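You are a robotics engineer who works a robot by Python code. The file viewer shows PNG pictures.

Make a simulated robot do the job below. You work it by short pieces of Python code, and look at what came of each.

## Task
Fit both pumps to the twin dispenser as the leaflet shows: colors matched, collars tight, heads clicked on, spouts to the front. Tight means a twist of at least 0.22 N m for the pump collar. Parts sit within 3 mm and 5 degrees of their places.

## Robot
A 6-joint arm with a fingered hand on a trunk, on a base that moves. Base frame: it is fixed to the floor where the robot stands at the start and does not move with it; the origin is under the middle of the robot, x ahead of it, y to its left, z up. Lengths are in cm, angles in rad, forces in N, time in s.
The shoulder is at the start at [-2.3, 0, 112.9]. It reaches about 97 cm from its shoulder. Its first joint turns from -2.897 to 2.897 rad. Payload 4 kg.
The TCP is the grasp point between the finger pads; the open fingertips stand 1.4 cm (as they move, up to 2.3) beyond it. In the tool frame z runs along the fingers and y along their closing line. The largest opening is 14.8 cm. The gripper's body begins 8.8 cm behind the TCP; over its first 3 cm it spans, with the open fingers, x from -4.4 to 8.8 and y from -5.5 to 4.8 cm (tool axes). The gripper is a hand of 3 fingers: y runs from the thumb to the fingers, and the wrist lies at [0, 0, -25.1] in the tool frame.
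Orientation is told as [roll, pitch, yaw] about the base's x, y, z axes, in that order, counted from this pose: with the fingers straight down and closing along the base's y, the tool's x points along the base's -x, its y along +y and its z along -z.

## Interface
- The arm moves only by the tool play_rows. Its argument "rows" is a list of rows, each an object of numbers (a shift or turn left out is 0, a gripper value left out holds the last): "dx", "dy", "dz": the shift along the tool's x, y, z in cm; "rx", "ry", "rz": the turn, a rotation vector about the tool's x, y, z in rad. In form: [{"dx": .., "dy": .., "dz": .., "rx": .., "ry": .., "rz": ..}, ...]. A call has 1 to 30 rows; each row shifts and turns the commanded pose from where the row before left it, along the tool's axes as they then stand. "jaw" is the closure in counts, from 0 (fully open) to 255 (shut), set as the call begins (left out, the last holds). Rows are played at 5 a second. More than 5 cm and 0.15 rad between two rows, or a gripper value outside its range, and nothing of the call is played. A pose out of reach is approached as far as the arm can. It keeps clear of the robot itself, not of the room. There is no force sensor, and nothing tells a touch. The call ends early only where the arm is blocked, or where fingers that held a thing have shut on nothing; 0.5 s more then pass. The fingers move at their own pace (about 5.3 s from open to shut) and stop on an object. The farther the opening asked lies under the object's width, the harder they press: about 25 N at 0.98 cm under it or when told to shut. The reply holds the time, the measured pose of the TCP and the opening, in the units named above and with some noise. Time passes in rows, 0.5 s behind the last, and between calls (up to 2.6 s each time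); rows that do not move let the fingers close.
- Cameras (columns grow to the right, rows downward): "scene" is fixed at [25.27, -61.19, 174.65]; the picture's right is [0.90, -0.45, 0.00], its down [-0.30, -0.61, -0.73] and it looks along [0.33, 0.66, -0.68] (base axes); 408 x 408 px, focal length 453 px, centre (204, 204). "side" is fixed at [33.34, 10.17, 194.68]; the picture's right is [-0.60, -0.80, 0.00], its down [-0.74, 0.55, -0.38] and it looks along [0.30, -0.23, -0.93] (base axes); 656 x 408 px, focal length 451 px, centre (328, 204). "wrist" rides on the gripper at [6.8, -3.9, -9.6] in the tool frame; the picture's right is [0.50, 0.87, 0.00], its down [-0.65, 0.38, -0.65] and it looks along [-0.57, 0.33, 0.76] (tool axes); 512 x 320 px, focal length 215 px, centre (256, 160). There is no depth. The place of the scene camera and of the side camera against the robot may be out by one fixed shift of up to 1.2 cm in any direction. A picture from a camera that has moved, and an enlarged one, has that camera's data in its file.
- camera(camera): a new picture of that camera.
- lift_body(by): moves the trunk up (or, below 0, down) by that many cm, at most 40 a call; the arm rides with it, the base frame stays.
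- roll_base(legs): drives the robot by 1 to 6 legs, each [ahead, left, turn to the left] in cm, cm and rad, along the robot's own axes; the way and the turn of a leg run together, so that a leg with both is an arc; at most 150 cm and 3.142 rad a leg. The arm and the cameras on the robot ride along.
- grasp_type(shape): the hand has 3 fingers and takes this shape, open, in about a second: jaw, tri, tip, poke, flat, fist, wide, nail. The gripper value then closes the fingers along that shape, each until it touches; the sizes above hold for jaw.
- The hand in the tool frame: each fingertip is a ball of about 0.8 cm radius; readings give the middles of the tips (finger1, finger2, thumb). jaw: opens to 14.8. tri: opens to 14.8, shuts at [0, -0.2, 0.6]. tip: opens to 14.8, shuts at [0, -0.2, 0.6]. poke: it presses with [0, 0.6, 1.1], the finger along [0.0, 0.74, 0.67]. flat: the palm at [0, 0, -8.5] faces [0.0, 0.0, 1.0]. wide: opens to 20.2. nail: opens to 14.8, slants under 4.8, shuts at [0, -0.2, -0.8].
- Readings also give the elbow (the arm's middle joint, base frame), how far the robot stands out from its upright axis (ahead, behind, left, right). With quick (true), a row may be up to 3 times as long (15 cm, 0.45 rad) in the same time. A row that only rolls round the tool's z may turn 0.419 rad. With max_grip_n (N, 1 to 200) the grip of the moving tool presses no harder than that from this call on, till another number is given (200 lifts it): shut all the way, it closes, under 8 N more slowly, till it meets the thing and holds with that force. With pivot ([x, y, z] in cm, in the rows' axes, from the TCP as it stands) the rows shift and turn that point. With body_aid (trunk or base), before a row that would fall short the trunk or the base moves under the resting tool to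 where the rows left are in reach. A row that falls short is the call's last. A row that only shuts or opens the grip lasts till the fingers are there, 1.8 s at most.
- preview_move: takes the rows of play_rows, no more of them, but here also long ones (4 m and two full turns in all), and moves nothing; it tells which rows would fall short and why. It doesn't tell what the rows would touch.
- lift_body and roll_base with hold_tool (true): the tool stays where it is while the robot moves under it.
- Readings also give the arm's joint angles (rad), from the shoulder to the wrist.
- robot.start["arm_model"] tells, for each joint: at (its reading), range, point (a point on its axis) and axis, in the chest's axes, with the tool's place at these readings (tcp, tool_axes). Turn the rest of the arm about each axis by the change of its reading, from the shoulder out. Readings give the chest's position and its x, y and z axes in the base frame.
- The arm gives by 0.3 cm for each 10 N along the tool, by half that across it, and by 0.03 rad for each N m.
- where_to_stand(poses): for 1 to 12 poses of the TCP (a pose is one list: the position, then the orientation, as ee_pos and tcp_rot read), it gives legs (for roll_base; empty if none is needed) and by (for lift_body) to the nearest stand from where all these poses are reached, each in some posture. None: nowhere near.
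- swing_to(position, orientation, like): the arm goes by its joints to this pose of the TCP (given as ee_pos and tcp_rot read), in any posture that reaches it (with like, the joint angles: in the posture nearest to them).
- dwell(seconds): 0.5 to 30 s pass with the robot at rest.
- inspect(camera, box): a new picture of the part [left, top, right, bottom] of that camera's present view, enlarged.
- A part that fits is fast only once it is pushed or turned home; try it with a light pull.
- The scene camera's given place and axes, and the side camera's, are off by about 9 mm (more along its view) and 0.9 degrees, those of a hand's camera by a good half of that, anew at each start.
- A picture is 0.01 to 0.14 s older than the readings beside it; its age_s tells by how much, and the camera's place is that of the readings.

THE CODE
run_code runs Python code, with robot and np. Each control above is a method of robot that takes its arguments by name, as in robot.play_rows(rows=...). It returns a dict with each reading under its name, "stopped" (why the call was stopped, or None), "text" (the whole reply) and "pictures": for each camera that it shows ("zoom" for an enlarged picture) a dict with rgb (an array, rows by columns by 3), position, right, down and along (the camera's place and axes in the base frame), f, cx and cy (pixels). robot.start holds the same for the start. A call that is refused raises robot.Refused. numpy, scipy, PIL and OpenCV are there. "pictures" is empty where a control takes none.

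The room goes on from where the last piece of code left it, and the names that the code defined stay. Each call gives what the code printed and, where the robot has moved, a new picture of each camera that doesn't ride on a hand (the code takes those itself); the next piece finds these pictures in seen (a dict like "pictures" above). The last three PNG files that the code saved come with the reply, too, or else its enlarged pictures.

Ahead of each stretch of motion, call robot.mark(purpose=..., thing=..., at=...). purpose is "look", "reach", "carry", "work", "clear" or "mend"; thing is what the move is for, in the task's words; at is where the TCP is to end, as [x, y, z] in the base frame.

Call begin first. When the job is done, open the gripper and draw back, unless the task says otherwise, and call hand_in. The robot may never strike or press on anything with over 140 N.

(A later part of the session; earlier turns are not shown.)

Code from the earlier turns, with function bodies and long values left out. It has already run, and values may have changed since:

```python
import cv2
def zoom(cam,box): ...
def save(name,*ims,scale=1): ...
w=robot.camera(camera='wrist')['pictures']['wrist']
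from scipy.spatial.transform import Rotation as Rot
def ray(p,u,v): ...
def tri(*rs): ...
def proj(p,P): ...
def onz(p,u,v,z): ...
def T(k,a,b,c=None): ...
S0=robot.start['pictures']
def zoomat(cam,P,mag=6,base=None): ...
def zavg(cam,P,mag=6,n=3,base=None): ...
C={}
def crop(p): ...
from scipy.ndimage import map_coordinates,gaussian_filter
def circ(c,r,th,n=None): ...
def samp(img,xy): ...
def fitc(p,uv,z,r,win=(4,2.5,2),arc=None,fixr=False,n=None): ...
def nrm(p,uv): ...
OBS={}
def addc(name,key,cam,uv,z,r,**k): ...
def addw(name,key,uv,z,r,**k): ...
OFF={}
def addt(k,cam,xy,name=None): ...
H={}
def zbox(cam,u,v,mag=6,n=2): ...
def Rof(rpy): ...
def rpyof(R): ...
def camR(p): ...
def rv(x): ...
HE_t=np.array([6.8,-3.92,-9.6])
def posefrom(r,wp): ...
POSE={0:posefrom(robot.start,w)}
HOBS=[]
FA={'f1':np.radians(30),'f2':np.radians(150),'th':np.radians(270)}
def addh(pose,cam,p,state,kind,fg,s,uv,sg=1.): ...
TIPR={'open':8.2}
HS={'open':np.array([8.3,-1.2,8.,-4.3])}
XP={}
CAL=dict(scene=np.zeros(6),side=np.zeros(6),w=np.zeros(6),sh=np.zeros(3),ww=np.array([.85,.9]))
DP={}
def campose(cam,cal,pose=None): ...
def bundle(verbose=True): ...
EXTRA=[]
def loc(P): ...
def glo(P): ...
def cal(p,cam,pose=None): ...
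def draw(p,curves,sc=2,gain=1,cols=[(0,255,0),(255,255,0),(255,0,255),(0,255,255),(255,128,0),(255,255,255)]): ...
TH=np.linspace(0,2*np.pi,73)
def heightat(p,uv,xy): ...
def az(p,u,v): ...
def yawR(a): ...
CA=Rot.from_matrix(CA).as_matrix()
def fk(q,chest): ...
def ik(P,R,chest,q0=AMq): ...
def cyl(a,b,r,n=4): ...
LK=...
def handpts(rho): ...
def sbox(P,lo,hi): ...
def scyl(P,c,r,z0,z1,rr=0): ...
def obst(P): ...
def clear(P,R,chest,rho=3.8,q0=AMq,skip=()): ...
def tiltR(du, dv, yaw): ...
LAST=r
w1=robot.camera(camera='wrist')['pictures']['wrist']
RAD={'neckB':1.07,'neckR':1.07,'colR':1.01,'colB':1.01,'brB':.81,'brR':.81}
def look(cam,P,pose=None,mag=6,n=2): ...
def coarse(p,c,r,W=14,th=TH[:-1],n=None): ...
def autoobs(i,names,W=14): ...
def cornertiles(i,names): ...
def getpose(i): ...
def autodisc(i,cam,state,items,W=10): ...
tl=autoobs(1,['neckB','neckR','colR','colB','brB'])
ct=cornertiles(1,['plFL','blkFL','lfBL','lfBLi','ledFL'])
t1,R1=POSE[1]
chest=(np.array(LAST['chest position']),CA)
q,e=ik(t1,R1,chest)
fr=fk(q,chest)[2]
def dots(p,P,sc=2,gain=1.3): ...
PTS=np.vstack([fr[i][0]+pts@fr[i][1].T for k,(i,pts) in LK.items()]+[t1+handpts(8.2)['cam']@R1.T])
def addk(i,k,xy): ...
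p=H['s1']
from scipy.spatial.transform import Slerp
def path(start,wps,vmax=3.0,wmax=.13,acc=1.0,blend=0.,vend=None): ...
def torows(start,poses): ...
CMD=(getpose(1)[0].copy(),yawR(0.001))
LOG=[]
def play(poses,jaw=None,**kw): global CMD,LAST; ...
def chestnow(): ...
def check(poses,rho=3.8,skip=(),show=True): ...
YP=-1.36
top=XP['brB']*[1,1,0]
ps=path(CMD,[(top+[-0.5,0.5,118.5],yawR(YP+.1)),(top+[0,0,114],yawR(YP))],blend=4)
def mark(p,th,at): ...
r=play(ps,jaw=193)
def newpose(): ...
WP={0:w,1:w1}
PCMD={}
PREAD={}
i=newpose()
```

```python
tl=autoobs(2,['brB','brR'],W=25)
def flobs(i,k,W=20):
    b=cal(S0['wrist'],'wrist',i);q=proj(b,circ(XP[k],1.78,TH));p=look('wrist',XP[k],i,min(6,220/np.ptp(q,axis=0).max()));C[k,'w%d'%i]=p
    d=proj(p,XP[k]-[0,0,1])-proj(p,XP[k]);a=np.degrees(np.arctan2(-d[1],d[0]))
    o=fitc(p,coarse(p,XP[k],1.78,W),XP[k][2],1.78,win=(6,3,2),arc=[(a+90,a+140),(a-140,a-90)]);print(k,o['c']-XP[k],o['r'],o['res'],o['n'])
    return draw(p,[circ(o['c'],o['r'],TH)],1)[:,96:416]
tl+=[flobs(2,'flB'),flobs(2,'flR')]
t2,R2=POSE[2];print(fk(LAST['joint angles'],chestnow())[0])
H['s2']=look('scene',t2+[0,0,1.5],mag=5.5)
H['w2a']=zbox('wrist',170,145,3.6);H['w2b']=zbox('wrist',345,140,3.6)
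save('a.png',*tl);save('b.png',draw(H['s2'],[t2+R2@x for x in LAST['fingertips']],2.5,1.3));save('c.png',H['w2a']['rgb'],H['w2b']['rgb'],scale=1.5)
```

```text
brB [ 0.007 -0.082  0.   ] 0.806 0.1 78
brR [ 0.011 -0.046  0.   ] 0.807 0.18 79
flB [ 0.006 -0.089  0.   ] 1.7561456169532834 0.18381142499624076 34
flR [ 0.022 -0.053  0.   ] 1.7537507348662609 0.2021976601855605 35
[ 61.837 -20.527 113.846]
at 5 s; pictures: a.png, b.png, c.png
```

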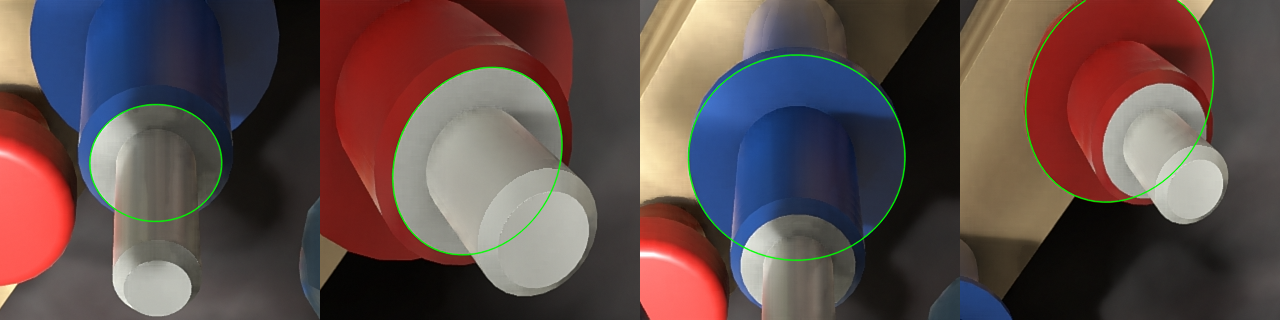

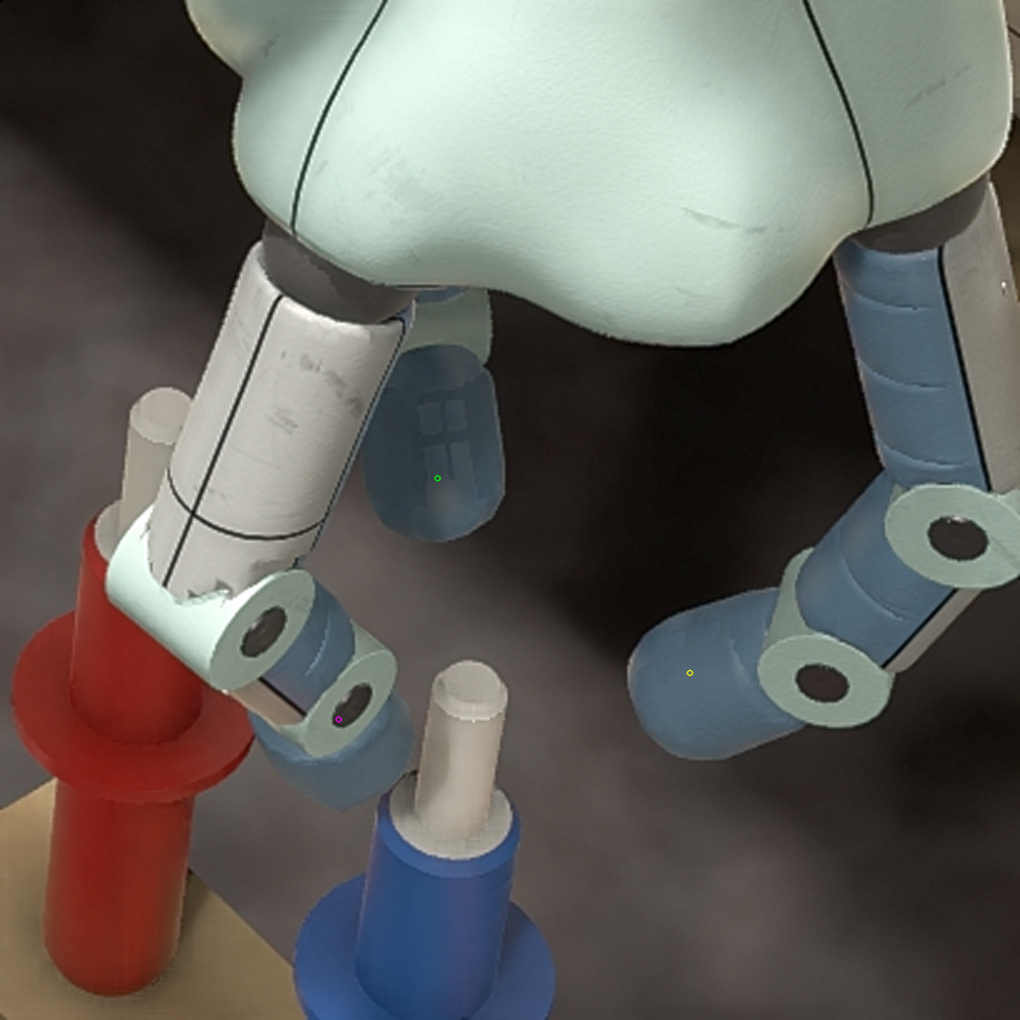

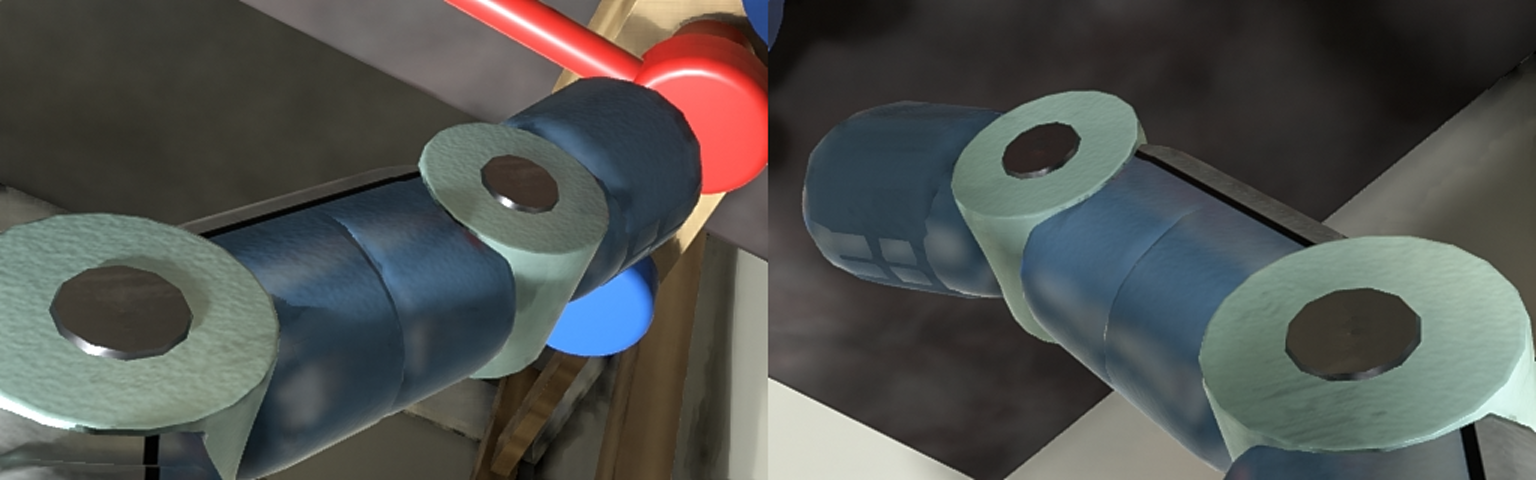

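```python
HOBS[:]=[(a,b,(c+'T' if e=='th' and not c.endswith('T') else c),d,e,f,g,h) for a,b,c,d,e,f,g,h in HOBS]
HS['openT']=HS['open'].copy();TIPR['openT']=8.2
HS['j193']=np.array([4.2,-.3,5.8,-3.5]);HS['j193T']=np.array([3.7,-1,5.8,-3.7]);TIPR['j193']=TIPR['j193T']=2.6
addh(2,'w',H['w2a'],'j193T','A','th',1,(519/1.5,182/1.5),2);addh(2,'w',H['w2a'],'j193T','B','th',1,(121/1.5,308/1.5),2)
addh(2,'w',H['w2b'],'j193','A','f1',-1,((1041-768)/1.5,149/1.5),2);addh(2,'w',H['w2b'],'j193','B','f1',-1,((1353-768)/1.5,330/1.5),2)
for st,kind,fg,s,uv in [('j193T','B','th',-1,(265,632)),('j193T','A','th',-1,(353,706)),('j193','B','f2',1,(958,540)),('j193','A','f2',1,(823,683))]:
    addh(2,'scene',H['s2'],st,kind,fg,s,np.array(uv)/2.5,0.8)
bundle()
def relp(i,P): t,R=getpose(i);return np.asarray(P)-t
print('pump rel TCP',relp(2,XP['brB']))
p=cal(C['brB','w2'],'wrist',2);print('stem top',heightat(p,(157+96,288),XP['brB']))
p=cal(H['s2'],'scene');print('stem top',heightat(p,(470/2.5,683/2.5),XP['brB']))
```

```text
cost 16.02585777531196 213 108
scene [ 0.81  -0.014 -0.601 -0.008  0.003  0.01 ] +- [0.334 0.32  0.385] 
side [-0.456  0.26  -0.175 -0.    -0.003 -0.01 ] +- [0.33  0.316 0.389] 
w [ 0.22  -0.07   0.207 -0.004 -0.001  0.006] +- [0.021 0.025 0.065] 
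sh [ 0.152 -0.045 -0.658] +- [0.332 0.313 0.386] 
ww [0.85  0.915] +- [0.021 0.02 ] 
blkFL [ 58.483 -11.722 100.239] +- [0.054 0.04  0.094] ('uv', array([ 55.972, -20.61 , 100.239]))
brB [ 61.792 -20.317 109.412] +- [0.04  0.038 0.077] ('uv', array([ 57.915, -29.613, 109.412]))
brR [ 60.884 -14.38  109.407] +- [0.04  0.034 0.077] ('uv', array([ 57.934, -23.607, 109.407]))
colB [63.296  8.839 94.193] +- [0.076 0.048 0.101] ('uv', array([63.901, -1.038, 94.193]))
colR [67.286 17.741 94.195] +- [0.09  0.06  0.102] ('uv', array([69.218,  7.14 , 94.195]))
flB [ 61.805 -20.308 106.097] +- [0.051 0.047 0.088] ('uv', array([ 57.929, -29.606, 106.097]))
flR [ 60.886 -14.371 106.096] +- [0.051 0.044 0.088] ('uv', array([ 57.937, -23.599, 106.096]))
ledFL [ 62.412  15.125 118.272] +- [0.06  0.047 0.082] ('uv', array([ 63.999,   5.308, 118.272]))
lfBL [ 64.377  11.123 118.966] +- [0.057 0.042 0.078] ('uv', array([ 65.323,   1.051, 118.966]))
lfBLi [ 64.859  10.271 119.547] +- [0.057 0.041 0.078] ('uv', array([ 65.667,   0.134, 119.547]))
lfBR [ 70.857 -30.446 118.967] +- [0.058 0.057 0.079] ('uv', array([ 65.307, -41.02 , 118.967]))
lfBRi [ 71.053 -29.489 119.549] +- [0.058 0.056 0.079] ('uv', array([ 65.649, -40.105, 119.549]))
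neckB [ 50.272  11.839 107.283] +- [0.051 0.043 0.077] ('uv', array([ 51.497,   3.936, 107.283]))
neckR [ 52.25   -1.023 107.285] +- [0.042 0.032 0.076] ('uv', array([ 51.466,  -9.078, 107.285]))
plBR [60.078 -6.778 92.94 ] +- [0.071 0.051 0.1  ] ('uv', array([ 58.312, -15.972,  92.94 ]))
plFL [42.497 17.542 92.941] +- [0.072 0.066 0.099] ('uv', array([44.696, 10.771, 92.941]))
plFR [46.559 -8.819 92.946] +- [0.055 0.045 0.099] ('uv', array([ 44.639, -15.901,  92.946]))
0 [ 0.028 -0.015  0.013 -0.    -0.001 -0.   ] +- [0.032 0.032 0.03 ] 
1 [-0.024  0.016 -0.     0.001  0.    -0.   ] +- [0.028 0.029 0.027] 
2 [-0.004 -0.001 -0.009 -0.     0.     0.   ] +- [0.036 0.037 0.034] 
open [ 7.803 -1.458  6.664 -4.665] +- [0.021 0.064 0.018] 
openT [ 7.87  -1.476  6.634 -4.658] +- [0.026 0.069 0.024] 
j193 [ 4.193 -0.851  5.372 -4.004] +- [0.023 0.072 0.02 ] 
j193T [ 3.625 -1.257  5.525 -4.061] +- [0.029 0.073 0.024] 
pump rel TCP [-0.028  0.159 -4.525]
stem top [ 61.79  -20.319 111.997]
stem top [ 61.775 -20.303 112.   ]
at 5 s; pictures: none, as the robot has not moved
```

```python
OFFS=getpose(2)[0]-CMD[0];print(OFFS)
CMD=(CMD[0]+OFFS,CMD[1])   # commanded pose now counted in measured coordinates
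g=np.r_[(XP['brB'][:2]+XP['flB'][:2])/2,108.1]
mark('reach','blue pump',g)
play(path(CMD,[(g,yawR(YP))],vmax=2,acc=.8,vend=.5))
r=play([CMD],jaw=255,max_grip_n=10);print(r['text'])
i=newpose()
def views(i,P,ms=5,mw=2,curves=()):
    a=look('scene',P,mag=ms);b=look('wrist',P,i,mag=mw);V[i]=(a,b)
    save('a.png',draw(a,curves,2,1.2)[88:728],draw(b,curves,2,1.2));return a,b
V={}
views(i,g,curves=[circ(XP['brB'],.81,TH),circ(XP['flB'],1.76,TH)]);
```

```text
[-0.017 -0.202 -0.063]
t 6.6 stopped None pos [61.8, -19.94, 108.13] err [0.002 0.373 0.03 ] rot err [-0.001 -0.002  0.002] w 3.6 
  tips [[2.22, 1.32, 0.7], [-2.21, 1.28, 0.57], [0.08, -2.67, 0.59]] q [0.361, 0.44, 0.0, 1.391, 0.049, 1.189, -0.59] chest [5.47, -1.08, 113.15]
t 8.3 stopped None pos [61.78, -19.94, 108.16] err [-0.018  0.373  0.06 ] rot err [-0.001 -0.002  0.002] w 1.28 
  tips [[1.24, 0.7, 0.6], [-1.36, 0.97, 0.55], [-0.01, -1.38, 0.6]] q [0.361, 0.44, 0.0, 1.391, 0.049, 1.189, -0.59] chest [5.46, -1.08, 113.15]
time: 8.3
ee_pos: [61.78, -19.94, 108.16]
tcp_rot: [0.002, -0.001, -1.358]
gripper_width: 1.28
shape: jaw
fingertips: [[1.24, 0.7, 0.6], [-1.36, 0.97, 0.55], [-0.01, -1.38, 0.6]]
joint angles: [0.361, 0.44, 0.0, 1.391, 0.049, 1.189, -0.59]
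elbow: [30.29, -7.95, 142.48]
joints allow a turn about the tool's z of: [3.491, -2.269]
trunk travel left (down, up): [-27.8, 3.9]
robot x, y, heading: [10.66, -1.02, -0.003]
stands out: [56.1, 27.6, 35.7, 26.0]
chest position: [5.46, -1.08, 113.15]
chest axes: [[0.9917, 0.0, -0.1288], [0.0, 1.0, 0.0], [0.1288, 0.0, 0.9917]]
pose 3 [ 61.776 -20.03  108.184] -cmd [-0.022  0.283  0.084] [-0.    -0.002  0.002]
at 8 s; pictures: scene, side, a.png
```

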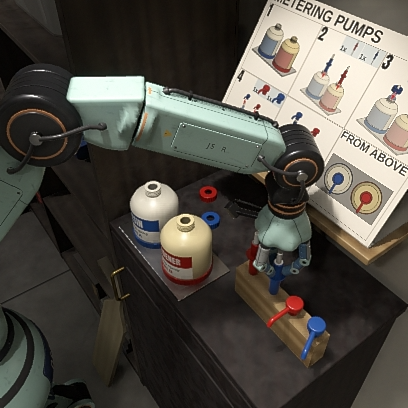

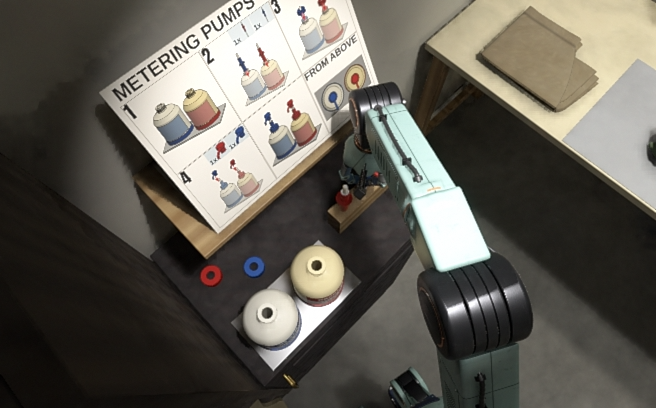

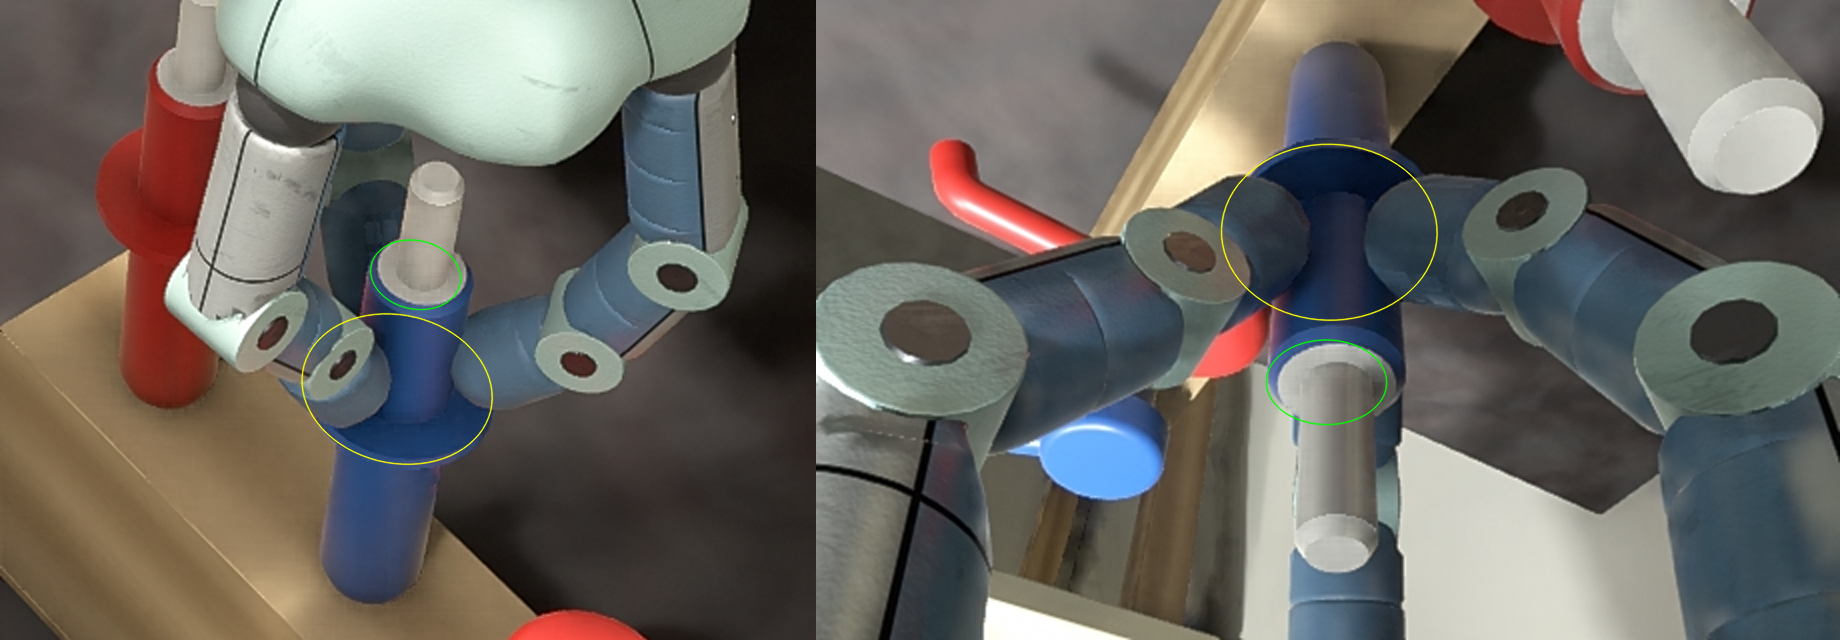

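```python
CH=(np.array([5.47,-1.08,113.15]),chestnow()[1])
for c,r in LOG:
    q,e=ik(*c,CH,np.array(r['joint angles']));print('cmd',c[0],'fk',fk(r['joint angles'],CH)[0],'ee',r['ee_pos'],'dq',(np.array(r['joint angles'])-q)*1000)
print(WP[3]['position']-POSE[3][1]@HE_t,WP[2]['position']-POSE[2][1]@HE_t)
a,b=V[3]
def two(i,s,wv):
    a,b=V[i];return tri(ray(a,s[0]/2,(s[1]+88)/2),ray(b,(wv[0]-816)/2,wv[1]/2))
print('stem',two(3,(437,179),(1336,549)),'barrel',two(3,(420,270),(1336,386)))
print('red stem',onz(b,(1768-816)/2,148/2,112.0),XP['brR'])
```

```text
cmd [ 61.837 -20.274 114.   ] fk [ 61.847 -20.527 113.846] ee [61.84, -20.46, 114.0] dq [ 4.49   0.956  0.     3.237  1.196 -7.502 -8.784]
cmd [ 61.798 -20.313 108.1  ] fk [ 61.829 -20.08  108.029] ee [61.8, -19.94, 108.13] dq [-4.342 -1.76   0.     4.783 -0.573 -4.312  1.615]
cmd [ 61.798 -20.313 108.1  ] fk [ 61.829 -20.08  108.029] ee [61.78, -19.94, 108.16] dq [-4.342 -1.76   0.     4.783 -0.573 -4.312  1.615]
[ 61.773 -20.119 108.209] [ 61.809 -20.49  113.893]
stem (array([ 61.942, -20.288, 111.944]), [0.0, 0.0]) barrel (array([ 61.92 , -20.264, 109.406]), [0.01, 0.01])
red stem [ 60.871 -14.307 112.   ] [ 60.884 -14.38  109.407]
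at 8 s; pictures: none, as the robot has not moved
```

```python
CMD=(CMD[0]-OFFS,CMD[1])
s=CMD[0].copy();nB=XP['neckB']
end=np.r_[nB[:2]-[.12,-.18],124.3]
ps=path(CMD,[(np.r_[s[:2],118.5],yawR(YP)),(glo([53.5,-24,122.8]),yawR(YP)),(glo([51.6,-10,125]),yawR(YP)),(end,yawR(YP))],vmax=2.6,acc=.6,vend=.5,blend=2.2)
print(len(ps),check(ps,2,show=False))
mark('carry','blue pump',np.r_[end[:2],109.5])
play(ps);i=newpose()
print('fk',fk(LAST['joint angles'],CH)[0]-CMD[0])
a=look('scene',nB+[0,0,11],mag=3.4);b=look('wrist',CMD[0]+[0,0,-4],i,mag=1.4);c=look('scene',nB+[0,0,4],mag=6);d=look('wrist',nB+[0,0,2],i,mag=5)
cv=[np.array([nB,nB+[0,0,22]]),circ(nB,1.06,TH)]
save('a.png',draw(a,cv,2),draw(c,cv,2));save('b.png',draw(b,cv,1.6),draw(d,cv,1.6));V[i]=(a,b,c,d)
```

```text
22 2.24
t 13.1 stopped None pos [50.07, 11.99, 124.5] err [-0.082 -0.029  0.2  ] rot err [-0.002 -0.002  0.002] w 1.27 
  tips [[1.22, 0.74, 0.48], [-1.39, 0.88, 0.61], [-0.01, -1.38, 0.6]] q [-0.342, 0.014, 0.0, 1.545, -0.045, 1.461, 0.133] chest [5.46, -1.08, 113.15]
pose 4 [ 50.08   11.984 124.428] -cmd [-0.072 -0.035  0.128] [-0.001 -0.002  0.001]
fk [-0.05  -0.108 -0.071]
at 13 s; pictures: scene, side, a.png, b.png
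```

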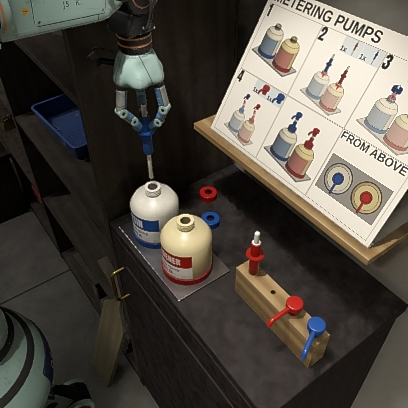

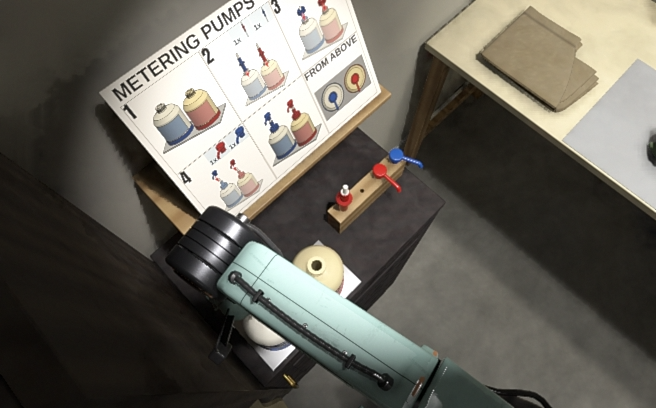

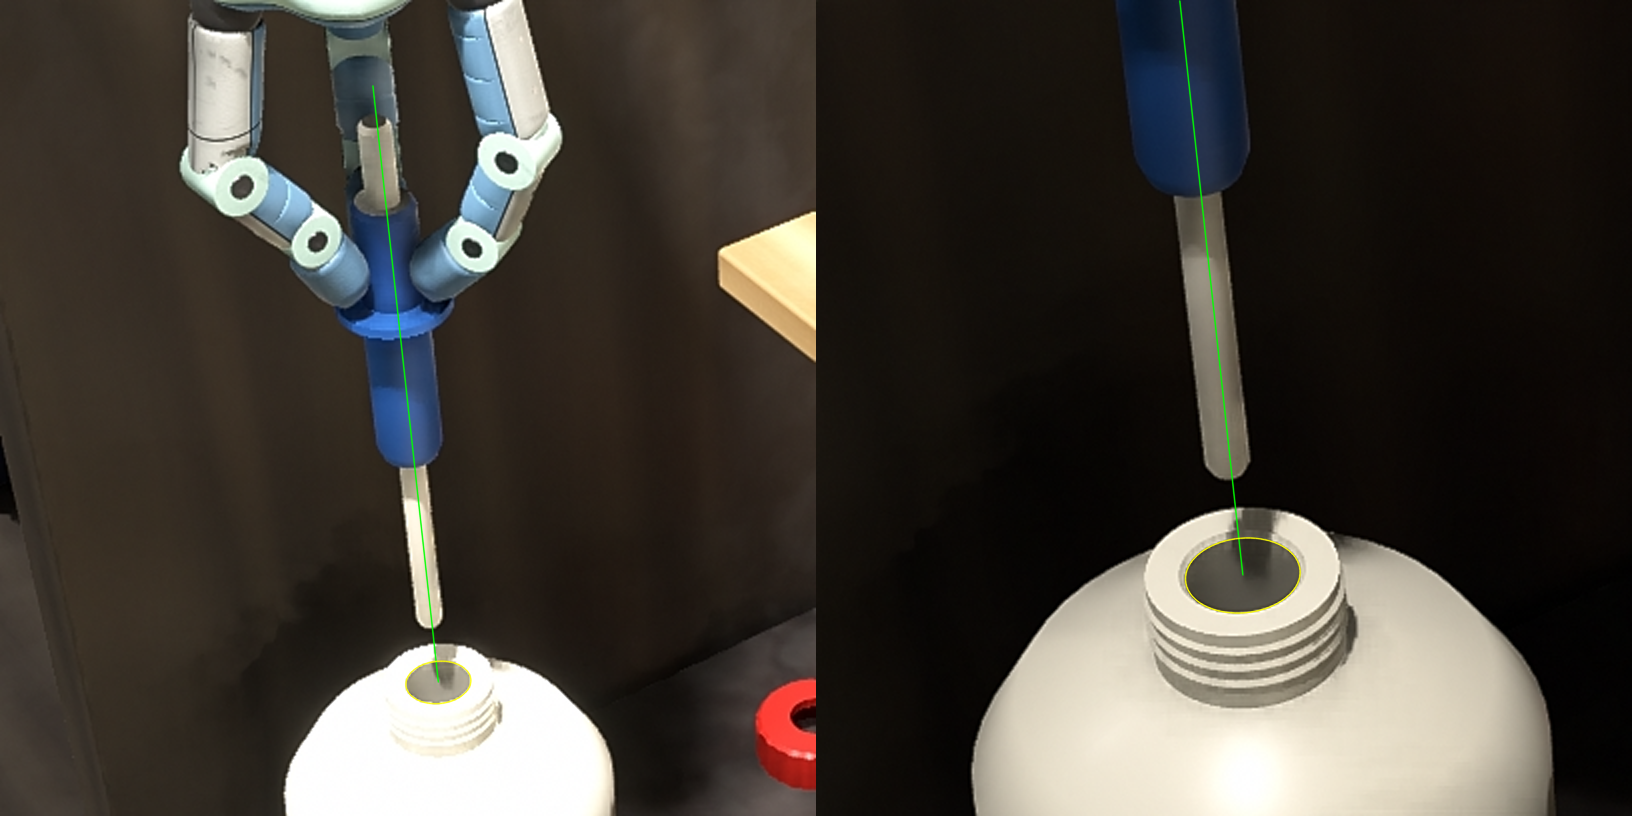

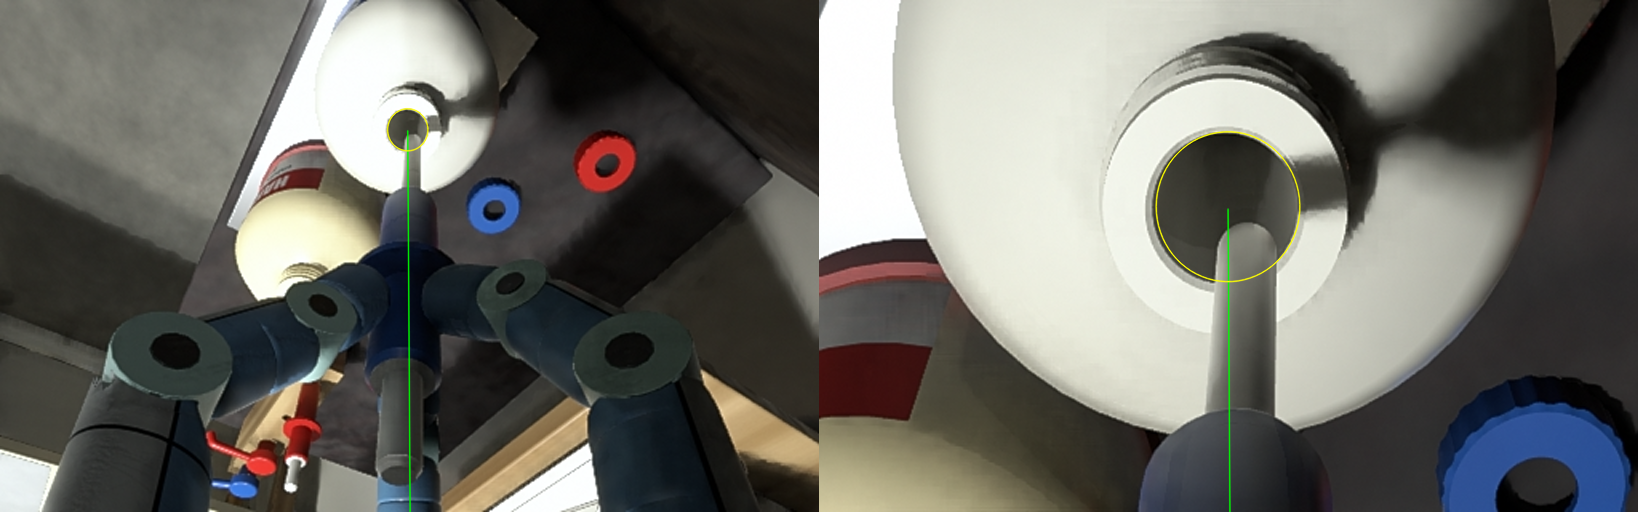

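```python
tl=autoobs(4,['neckB','colR','colB','brR'],W=12)
PREAD[1]={'joint angles':[-0.265,-0.162,0,1.574,-0.033,1.604,-1.309]}
CAL['fk']=np.zeros(6);FKP={}
def fkres(ps):
    out=[CAL['fk']/[.1,.1,.1,.002,.002,.002]]
    for i in PREAD:
        if i in NOFK: continue
        if i not in FKP: FKP[i]=fk(PREAD[i]['joint angles'],CH)[:2]
        t,R=fkcorr(*FKP[i]);out.append(np.r_[(ps[i][0]-t)/.04,Rot.from_matrix(ps[i][1]@R.T).as_rotvec()/.002])
    return np.concatenate(out)
def fkcorr(t,R):
    D=rv(CAL['fk'][3:]);return CH[0]+CAL['fk'][:3]+D@(t-CH[0]),D@R
NOFK=set();EXTRA[:]=[fkres]
bundle()
for i in FKP: t,R=fkcorr(*FKP[i]);print(i,getpose(i)[0]-t,Rot.from_matrix(getpose(i)[1]@R.T).as_rotvec()*1000,'vs cmd',getpose(i)[0]-PCMD.get(i,POSE[i])[0])
def plane(p,a,b):
    o,d1=ray(p,*a);o,d2=ray(p,*b);n=np.cross(d1,d2);n/=np.linalg.norm(n);return n,n@o
def axisat(pl,z):
    A=np.array([n[:2] for n,d in pl]);b=np.array([d-n[2]*z for n,d in pl]);return np.r_[np.linalg.lstsq(A,b,rcond=None)[0],z]
a,b,c,d=V[4];a=cal(a,'scene');c=cal(c,'scene');b=cal(b,'wrist',4);d=cal(d,'wrist',4)
tip=tri(ray(c,(1226-816)/2,465/2),ray(d,(1247-819)/1.6,248/1.6));st=tri(ray(a,374/2,122/2),ray(b,401/1.6,472/1.6));bb=tri(ray(c,(1194-816)/2,163/2),ray(b,410/1.6,213/1.6))
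for x in(tip,bb,st): print(x,x[0]-XP['neckB'],x[0]-getpose(4)[0])
save('a.png',*tl)
```

```text
neckB [-0.017 -0.046  0.   ] 1.074 0.1 104
colR [-0.062 -0.057  0.   ] 1.018 0.1 120
colB [-0.054 -0.047  0.   ] 1.017 0.1 120
brR [-0.038 -0.03   0.   ] 0.814 0.19 85
cost 21.585140913534545 263 126
scene [ 0.847  0.006 -0.613 -0.009  0.002  0.01 ] +- [0.331 0.316 0.383] 
side [-0.431  0.233 -0.196 -0.001 -0.002 -0.011] +- [0.33  0.313 0.386] 
w [ 0.213 -0.093  0.197 -0.003 -0.     0.006] +- [0.015 0.022 0.063] 
sh [ 0.189 -0.055 -0.656] +- [0.329 0.311 0.384] 
ww [0.852 0.918] +- [0.02 0.02] 
fk [-0.023  0.071  0.11   0.    -0.    -0.   ] +- [0.028 0.045 0.049] 
blkFL [ 58.453 -11.725 100.254] +- [0.041 0.034 0.088] ('uv', array([ 55.942, -20.609, 100.254]))
brB [ 61.773 -20.315 109.417] +- [0.032 0.032 0.072] ('uv', array([ 57.896, -29.608, 109.417]))
brR [ 60.861 -14.377 109.408] +- [0.031 0.028 0.072] ('uv', array([ 57.912, -23.601, 109.408]))
colB [63.248  8.828 94.204] +- [0.046 0.034 0.09 ] ('uv', array([63.853, -1.042, 94.204]))
colR [67.229 17.724 94.207] +- [0.054 0.042 0.093] ('uv', array([69.159,  7.133, 94.207]))
flB [ 61.782 -20.304 106.104] +- [0.044 0.041 0.083] ('uv', array([ 57.906, -29.599, 106.104]))
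flR [ 60.861 -14.371 106.103] +- [0.043 0.039 0.083] ('uv', array([ 57.913, -23.595, 106.103]))
ledFL [ 62.382  15.106 118.274] +- [0.047 0.037 0.077] ('uv', array([ 63.967,   5.295, 118.274]))
lfBL [ 64.351  11.108 118.963] +- [0.045 0.034 0.073] ('uv', array([ 65.294,   1.04 , 118.963]))
lfBLi [ 64.833  10.256 119.544] +- [0.044 0.034 0.073] ('uv', array([ 65.64 ,   0.124, 119.544]))
lfBR [ 70.841 -30.431 118.963] +- [0.051 0.047 0.074] ('uv', array([ 65.294, -41.003, 118.963]))
lfBRi [ 71.037 -29.475 119.544] +- [0.051 0.046 0.074] ('uv', array([ 65.635, -40.089, 119.544]))
neckB [ 50.244  11.816 107.299] +- [0.033 0.029 0.072] ('uv', array([ 51.466,   3.918, 107.299]))
neckR [ 52.225  -1.038 107.3  ] +- [0.029 0.025 0.071] ('uv', array([ 51.439,  -9.088, 107.3  ]))
plBR [60.036 -6.784 92.964] +- [0.051 0.044 0.091] ('uv', array([ 58.269, -15.972,  92.964]))
plFL [42.457 17.516 92.967] +- [0.048 0.046 0.09 ] ('uv', array([44.652, 10.752, 92.967]))
plFR [46.529 -8.83  92.971] +- [0.041 0.036 0.089] ('uv', array([ 44.608, -15.907,  92.971]))
0 [ 0.031 -0.029  0.019 -0.    -0.    -0.   ] +- [0.028 0.028 0.026] 
1 [-0.026  0.004 -0.001  0.001  0.    -0.001] +- [0.024 0.025 0.023] 
2 [-0.013  0.001 -0.005 -0.    -0.     0.001] +- [0.029 0.03  0.028] 
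3 [ 0.013  0.004 -0.016 -0.     0.     0.   ] +- [0.033 0.032 0.033] 
4 [-0.002  0.009 -0.009 -0.    -0.001  0.   ] +- [0.025 0.026 0.028] 
open [ 7.803 -1.455  6.661 -4.664] +- [0.02  0.063 0.017] 
openT [ 7.882 -1.487  6.647 -4.669] +- [0.025 0.068 0.023] 
j193 [ 4.185 -0.841  5.366 -4.001] +- [0.022 0.071 0.018] 
j193T [ 3.638 -1.267  5.538 -4.074] +- [0.028 0.073 0.023] 
2 [-0.006 -0.004 -0.027] [ 0.262  1.532 -0.811] vs cmd [-0.025 -0.201 -0.058]
3 [-0.013 -0.004  0.016] [ 0.141 -0.247 -0.443] vs cmd [-0.009  0.287  0.068]
4 [-0.001  0.024  0.062] [ 0.014 -1.559  1.109] vs cmd [-0.074 -0.027  0.118]
1 [ 0.016 -0.005 -0.026] [-1.333  0.938  0.093] vs cmd [-0.026  0.004 -0.001]
(array([ 50.289,  12.2  , 109.658]), [0.01, 0.01]) [0.045 0.384 2.36 ] [  0.211   0.208 -14.76 ]
(array([ 50.266,  11.881, 116.757]), [0.06, 0.06]) [0.022 0.064 9.458] [ 0.188 -0.111 -7.662]
(array([ 50.137,  11.712, 128.214]), [0.01, 0.01]) [-0.107 -0.104 20.915] [ 0.059 -0.28   3.795]
at 13 s; pictures: a.png
```

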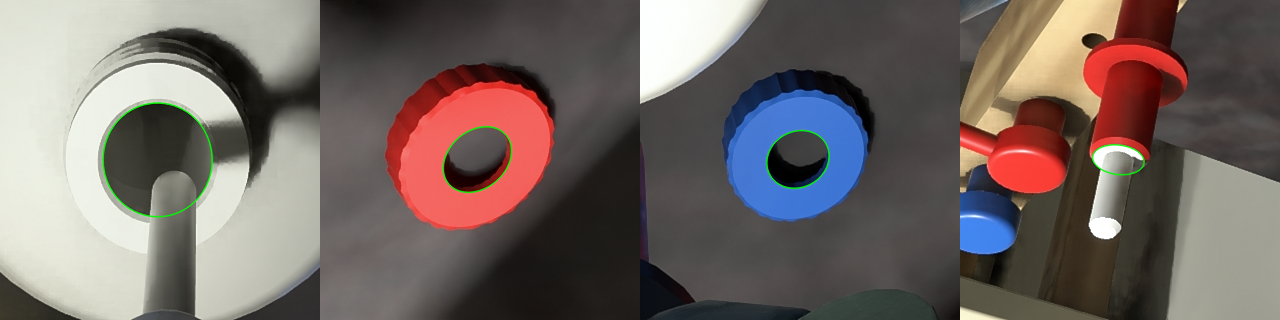

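```python
WALL={}
WALL['w4']=(zbox('wrist',450,45,3.5,n=6),4);WALL['w4b']=(zbox('wrist',470,110,6,n=3),4)
def align(d,to=(0,0,-1)):
    d=np.asarray(d)/np.linalg.norm(d);ax=np.cross(d,to);s=np.linalg.norm(ax);return rv(ax/s*np.arcsin(s)) if s>1e-9 else np.eye(3)
D=align(tip[0]-st[0]);t4=getpose(4)[0]
pa=st[0]+(tip[0]-st[0])*(t4[2]-st[0][2])/(tip[0][2]-st[0][2])
xy=CMD[0][:2]+XP['neckB'][:2]-pa[:2];print(xy)
Rn=D@CMD[1]
ps=path(CMD,[(np.r_[xy,121],Rn),(np.r_[xy,109.55],Rn)],vmax=1.4,acc=.5,vend=.25,blend=1)
mark('carry','blue pump',ps[-1][0])
play(ps);i=newpose()
nB=XP['neckB']
views(i,nB+[0,0,2],curves=[np.array([nB,nB+[0,0,6.27]]),circ(nB+[0,0,.37],1.76,TH),circ(nB+[0,0,3.68],.81,TH)]);
```

```text
[50.228 12.023]
t 16.1 stopped None pos [50.22, 11.81, 109.69] err [-0.008 -0.213  0.14 ] rot err [0.006 0.001 0.002] w 1.27 
  tips [[1.22, 0.74, 0.48], [-1.39, 0.88, 0.61], [-0.01, -1.38, 0.6]] q [-0.333, 0.105, 0.0, 1.857, -0.066, 1.073, 0.15] chest [5.46, -1.07, 113.15]
pose 5 [ 50.177  11.879 109.719] -cmd [-0.051 -0.144  0.169] [0.006 0.002 0.003]
at 16 s; pictures: scene, side, a.png
```

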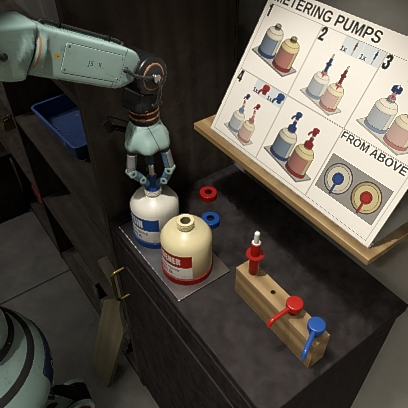

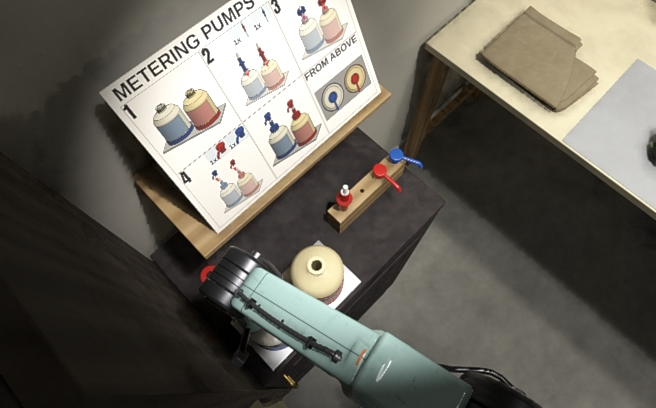

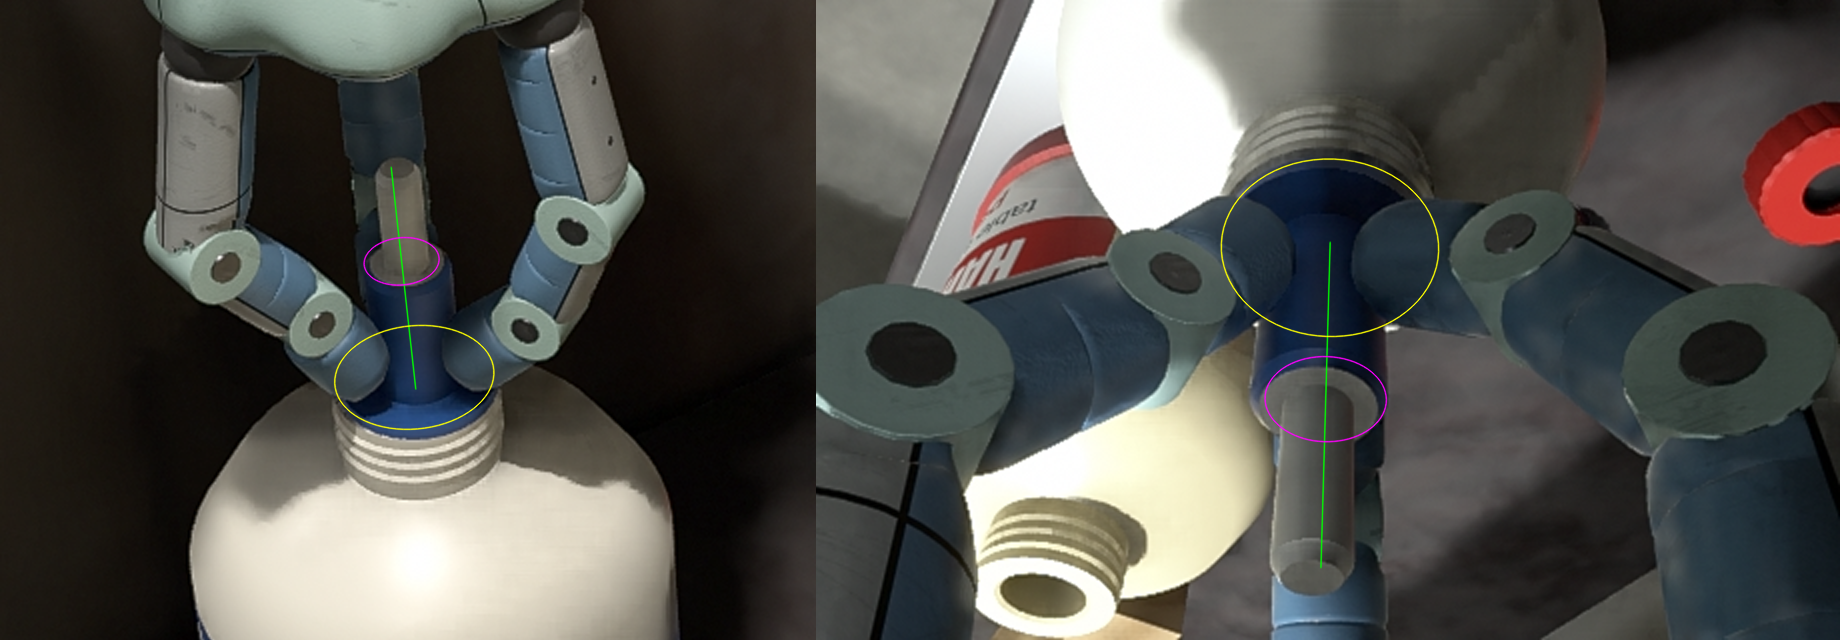

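```python
WALL['w5']=(zbox('wrist',450,45,3.5,n=6),5);NOFK.add(5)
mark('clear','blue pump',CMD[0]+[0,0,7])
play([CMD],jaw=193)
g=np.r_[XP['brR'][:2]+[-.02,-.02],108.05]
ps=path(CMD,[(np.r_[CMD[0][:2],117.8],yawR(YP)),(np.r_[g[:2],116.3],yawR(YP)),(g,yawR(YP))],vmax=2.8,acc=.8,vend=.35,blend=2.5)
print(len(ps),check(ps[4:],2.6,show=False))
mark('reach','red pump',g)
play(ps);i=newpose()
def fknow(): return fkcorr(*fk(LAST['joint angles'],CH)[:2])
print(fknow()[0]-XP['brR'])
views(i,g,curves=[circ(XP['brR'],.81,TH),circ(XP['flR'],1.76,TH)])
cv=[np.array([nB,nB+[0,0,6.27]]),circ(nB+[0,0,.37],1.76,TH),circ(nB+[0,0,3.68],.81,TH)]
C['pB','scene']=look('scene',nB+[0,0,3]);C['pB','side']=look('side',nB+[0,0,3])
save('b.png',draw(C['pB','scene'],cv,2),draw(C['pB','side'],cv,2)[:,248:1064])
```

```text
t 17.2 stopped None pos [50.04, 11.9, 109.66] err [-0.188 -0.123  0.11 ] rot err [0.006 0.001 0.002] w 3.6 
  tips [[2.21, 1.23, 0.55], [-2.32, 1.44, 0.65], [0.04, -2.63, 0.66]] q [-0.333, 0.106, 0.0, 1.859, -0.066, 1.072, 0.15] chest [5.46, -1.08, 113.15]
21 2.29
t 21.8 stopped None pos [60.69, -14.31, 108.02] err [-0.151  0.087 -0.03 ] rot err [-0.002  0.001  0.002] w 3.63 
  tips [[2.21, 1.23, 0.55], [-2.29, 1.23, 0.59], [0.04, -2.63, 0.66]] q [0.262, 0.367, 0.0, 1.511, 0.033, 1.14, -0.489] chest [5.46, -1.07, 113.15]
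pose 6 [ 60.674 -14.347 108.065] -cmd [-0.167  0.05   0.015] [-0.002  0.001  0.002]
[-0.12   0.051 -1.409]
at 22 s; pictures: scene, side, a.png, b.png
```

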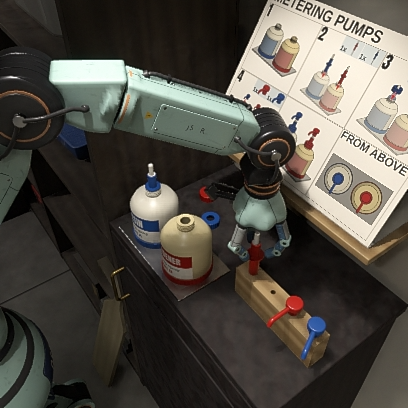

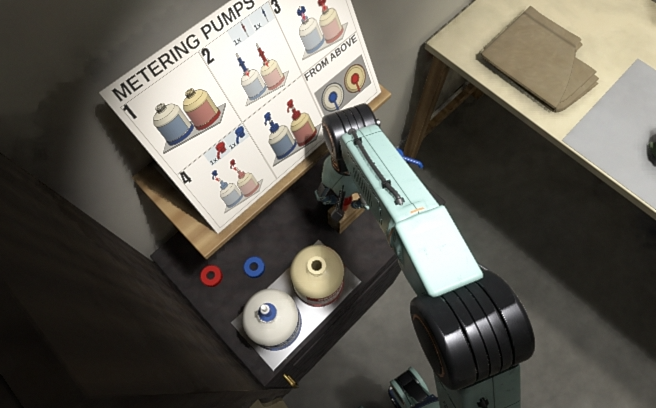

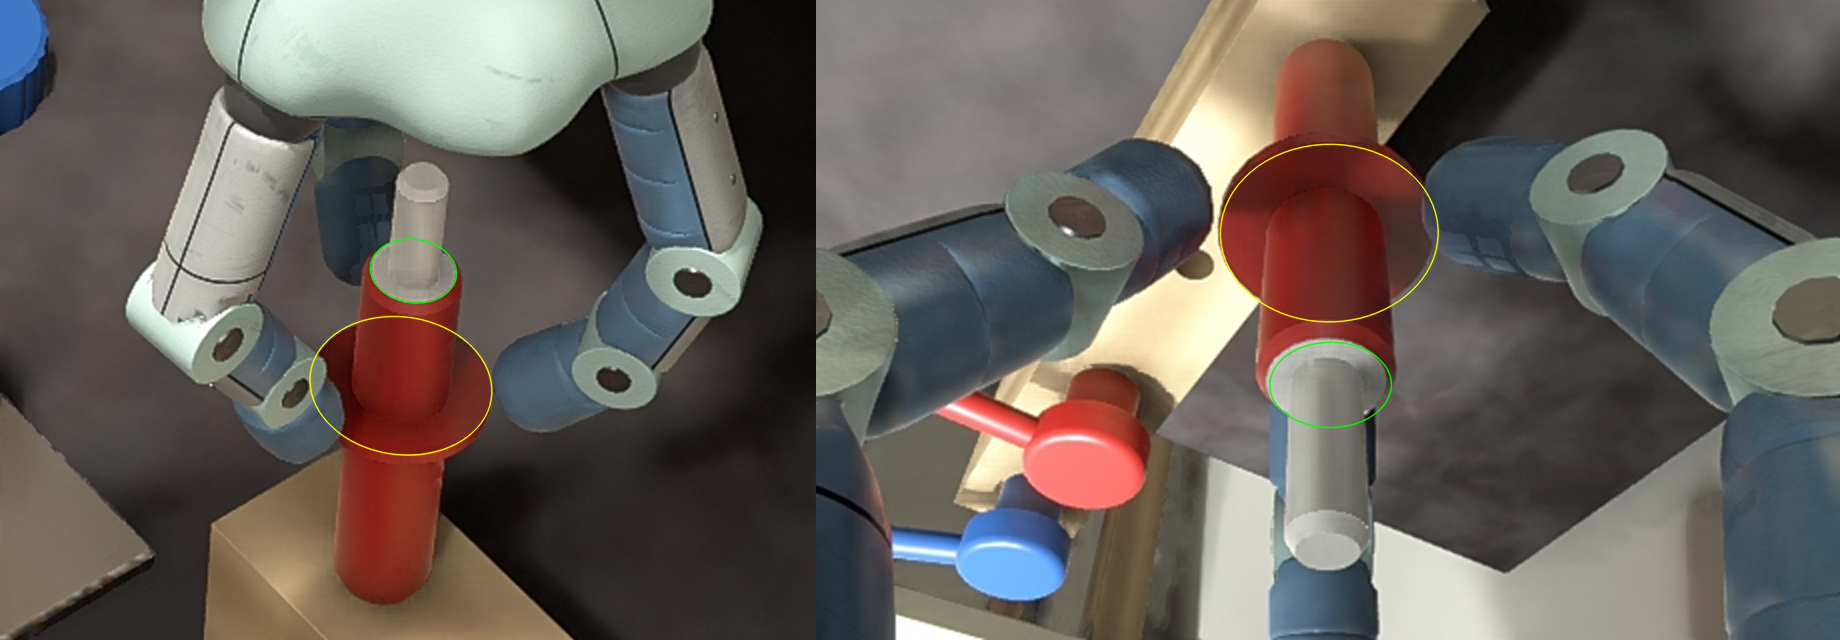

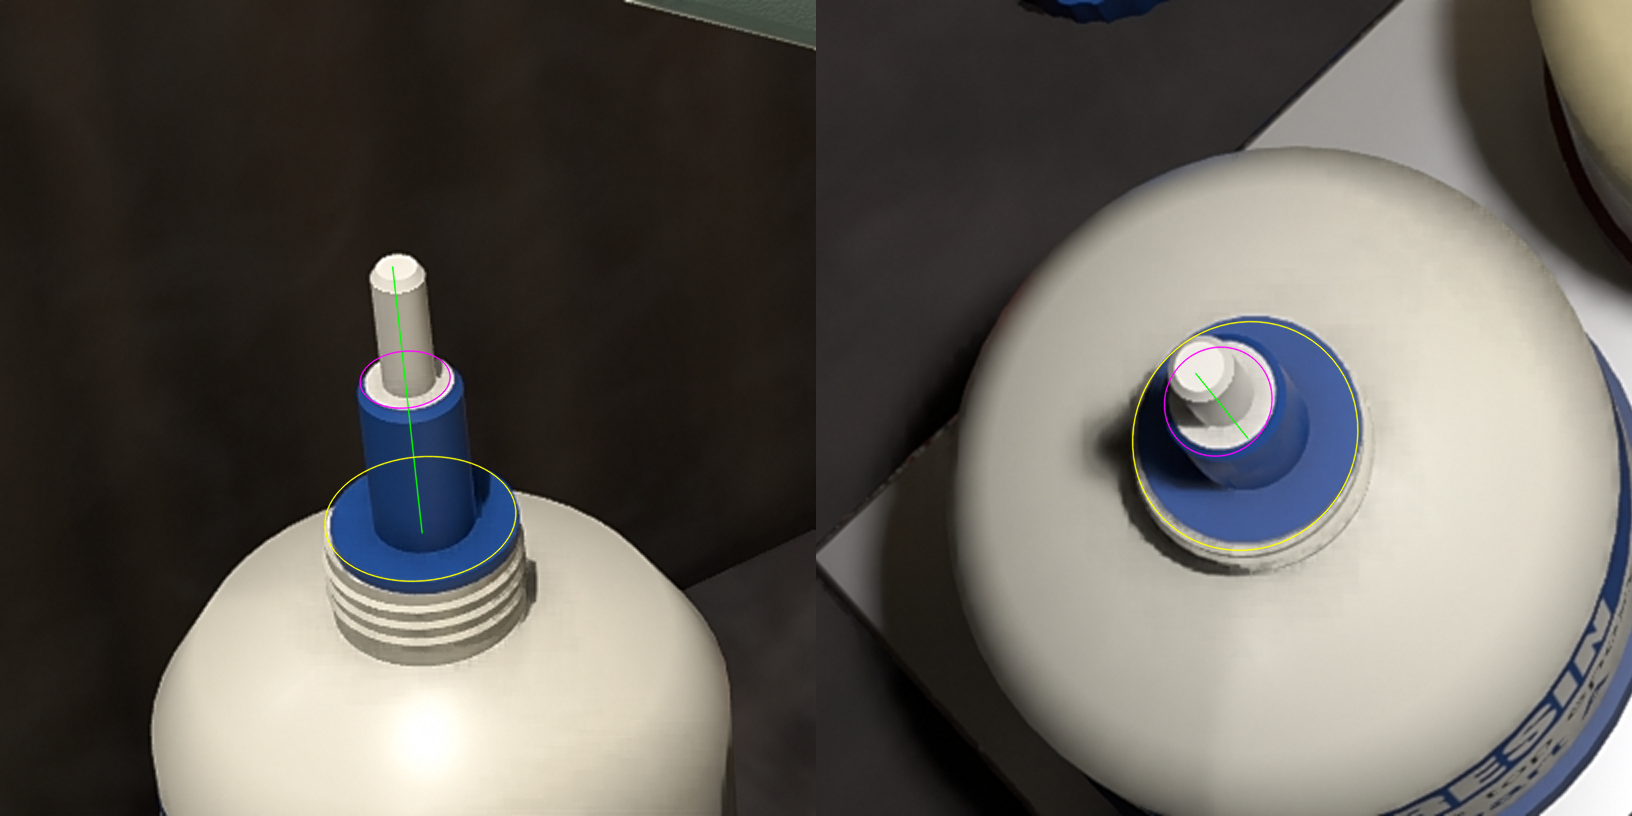

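```python
autoobs(6,['brR'],W=20)
C['heads','w6']=look('wrist',glo([57,-37.5,102.5]),6,mag=5)
r=play([CMD],jaw=255,max_grip_n=10)
s=CMD[0].copy();nR=XP['neckR']
end=np.r_[nR[:2]-[.02,0.0],124.2]
ps=path(CMD,[(np.r_[s[:2],118.5],yawR(YP)),(glo([54.5,-16,124.2]),yawR(YP)),(end,yawR(YP))],vmax=2.4,acc=.6,vend=.5,blend=2.5)
print(len(ps),check(ps,2,show=False))
mark('carry','red pump',np.r_[end[:2],109.5])
play(ps);i=newpose()
print('fk',fknow()[0]-CMD[0])
a=look('scene',nR+[0,0,11],mag=3.2);b=look('wrist',CMD[0]+[0,0,-1],i,mag=1.3);c=look('scene',nR+[0,0,4.5],mag=6);d=look('wrist',nR+[0,0,3.5],i,mag=4.5)
cv=[np.array([nR,nR+[0,0,22]]),circ(nR,1.06,TH)]
save('a.png',draw(a,cv,2),draw(c,cv,2));save('b.png',draw(b,cv,1.6),draw(d,cv,1.6));V[i]=(a,b,c,d)
```

```text
brR [-0.089  0.014  0.   ] 0.798 0.15 82
t 23.3 stopped None pos [60.69, -14.32, 108.02] err [-0.151  0.077 -0.03 ] rot err [-0.002  0.001  0.002] w 1.48 
  tips [[1.11, 0.68, 0.58], [-1.4, 0.71, 0.66], [-0.01, -1.43, 0.66]] q [0.264, 0.367, 0.0, 1.511, 0.033, 1.14, -0.489] chest [5.46, -1.08, 113.15]
16 2.29
t 27.0 stopped None pos [52.13, -1.13, 124.4] err [-0.075 -0.092  0.2  ] rot err [-0.004 -0.002  0.002] w 1.49 
  tips [[1.11, 0.68, 0.58], [-1.4, 0.71, 0.66], [-0.07, -1.48, 0.47]] q [0.0, 0.01, 0.0, 1.543, -0.005, 1.459, -0.213] chest [5.46, -1.08, 113.15]
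pose 7 [ 52.165  -1.102 124.406] -cmd [-0.04  -0.065  0.206] [-0.003 -0.001  0.003]
fk [-0.047 -0.11   0.109]
at 27 s; pictures: scene, side, a.png, b.png
```

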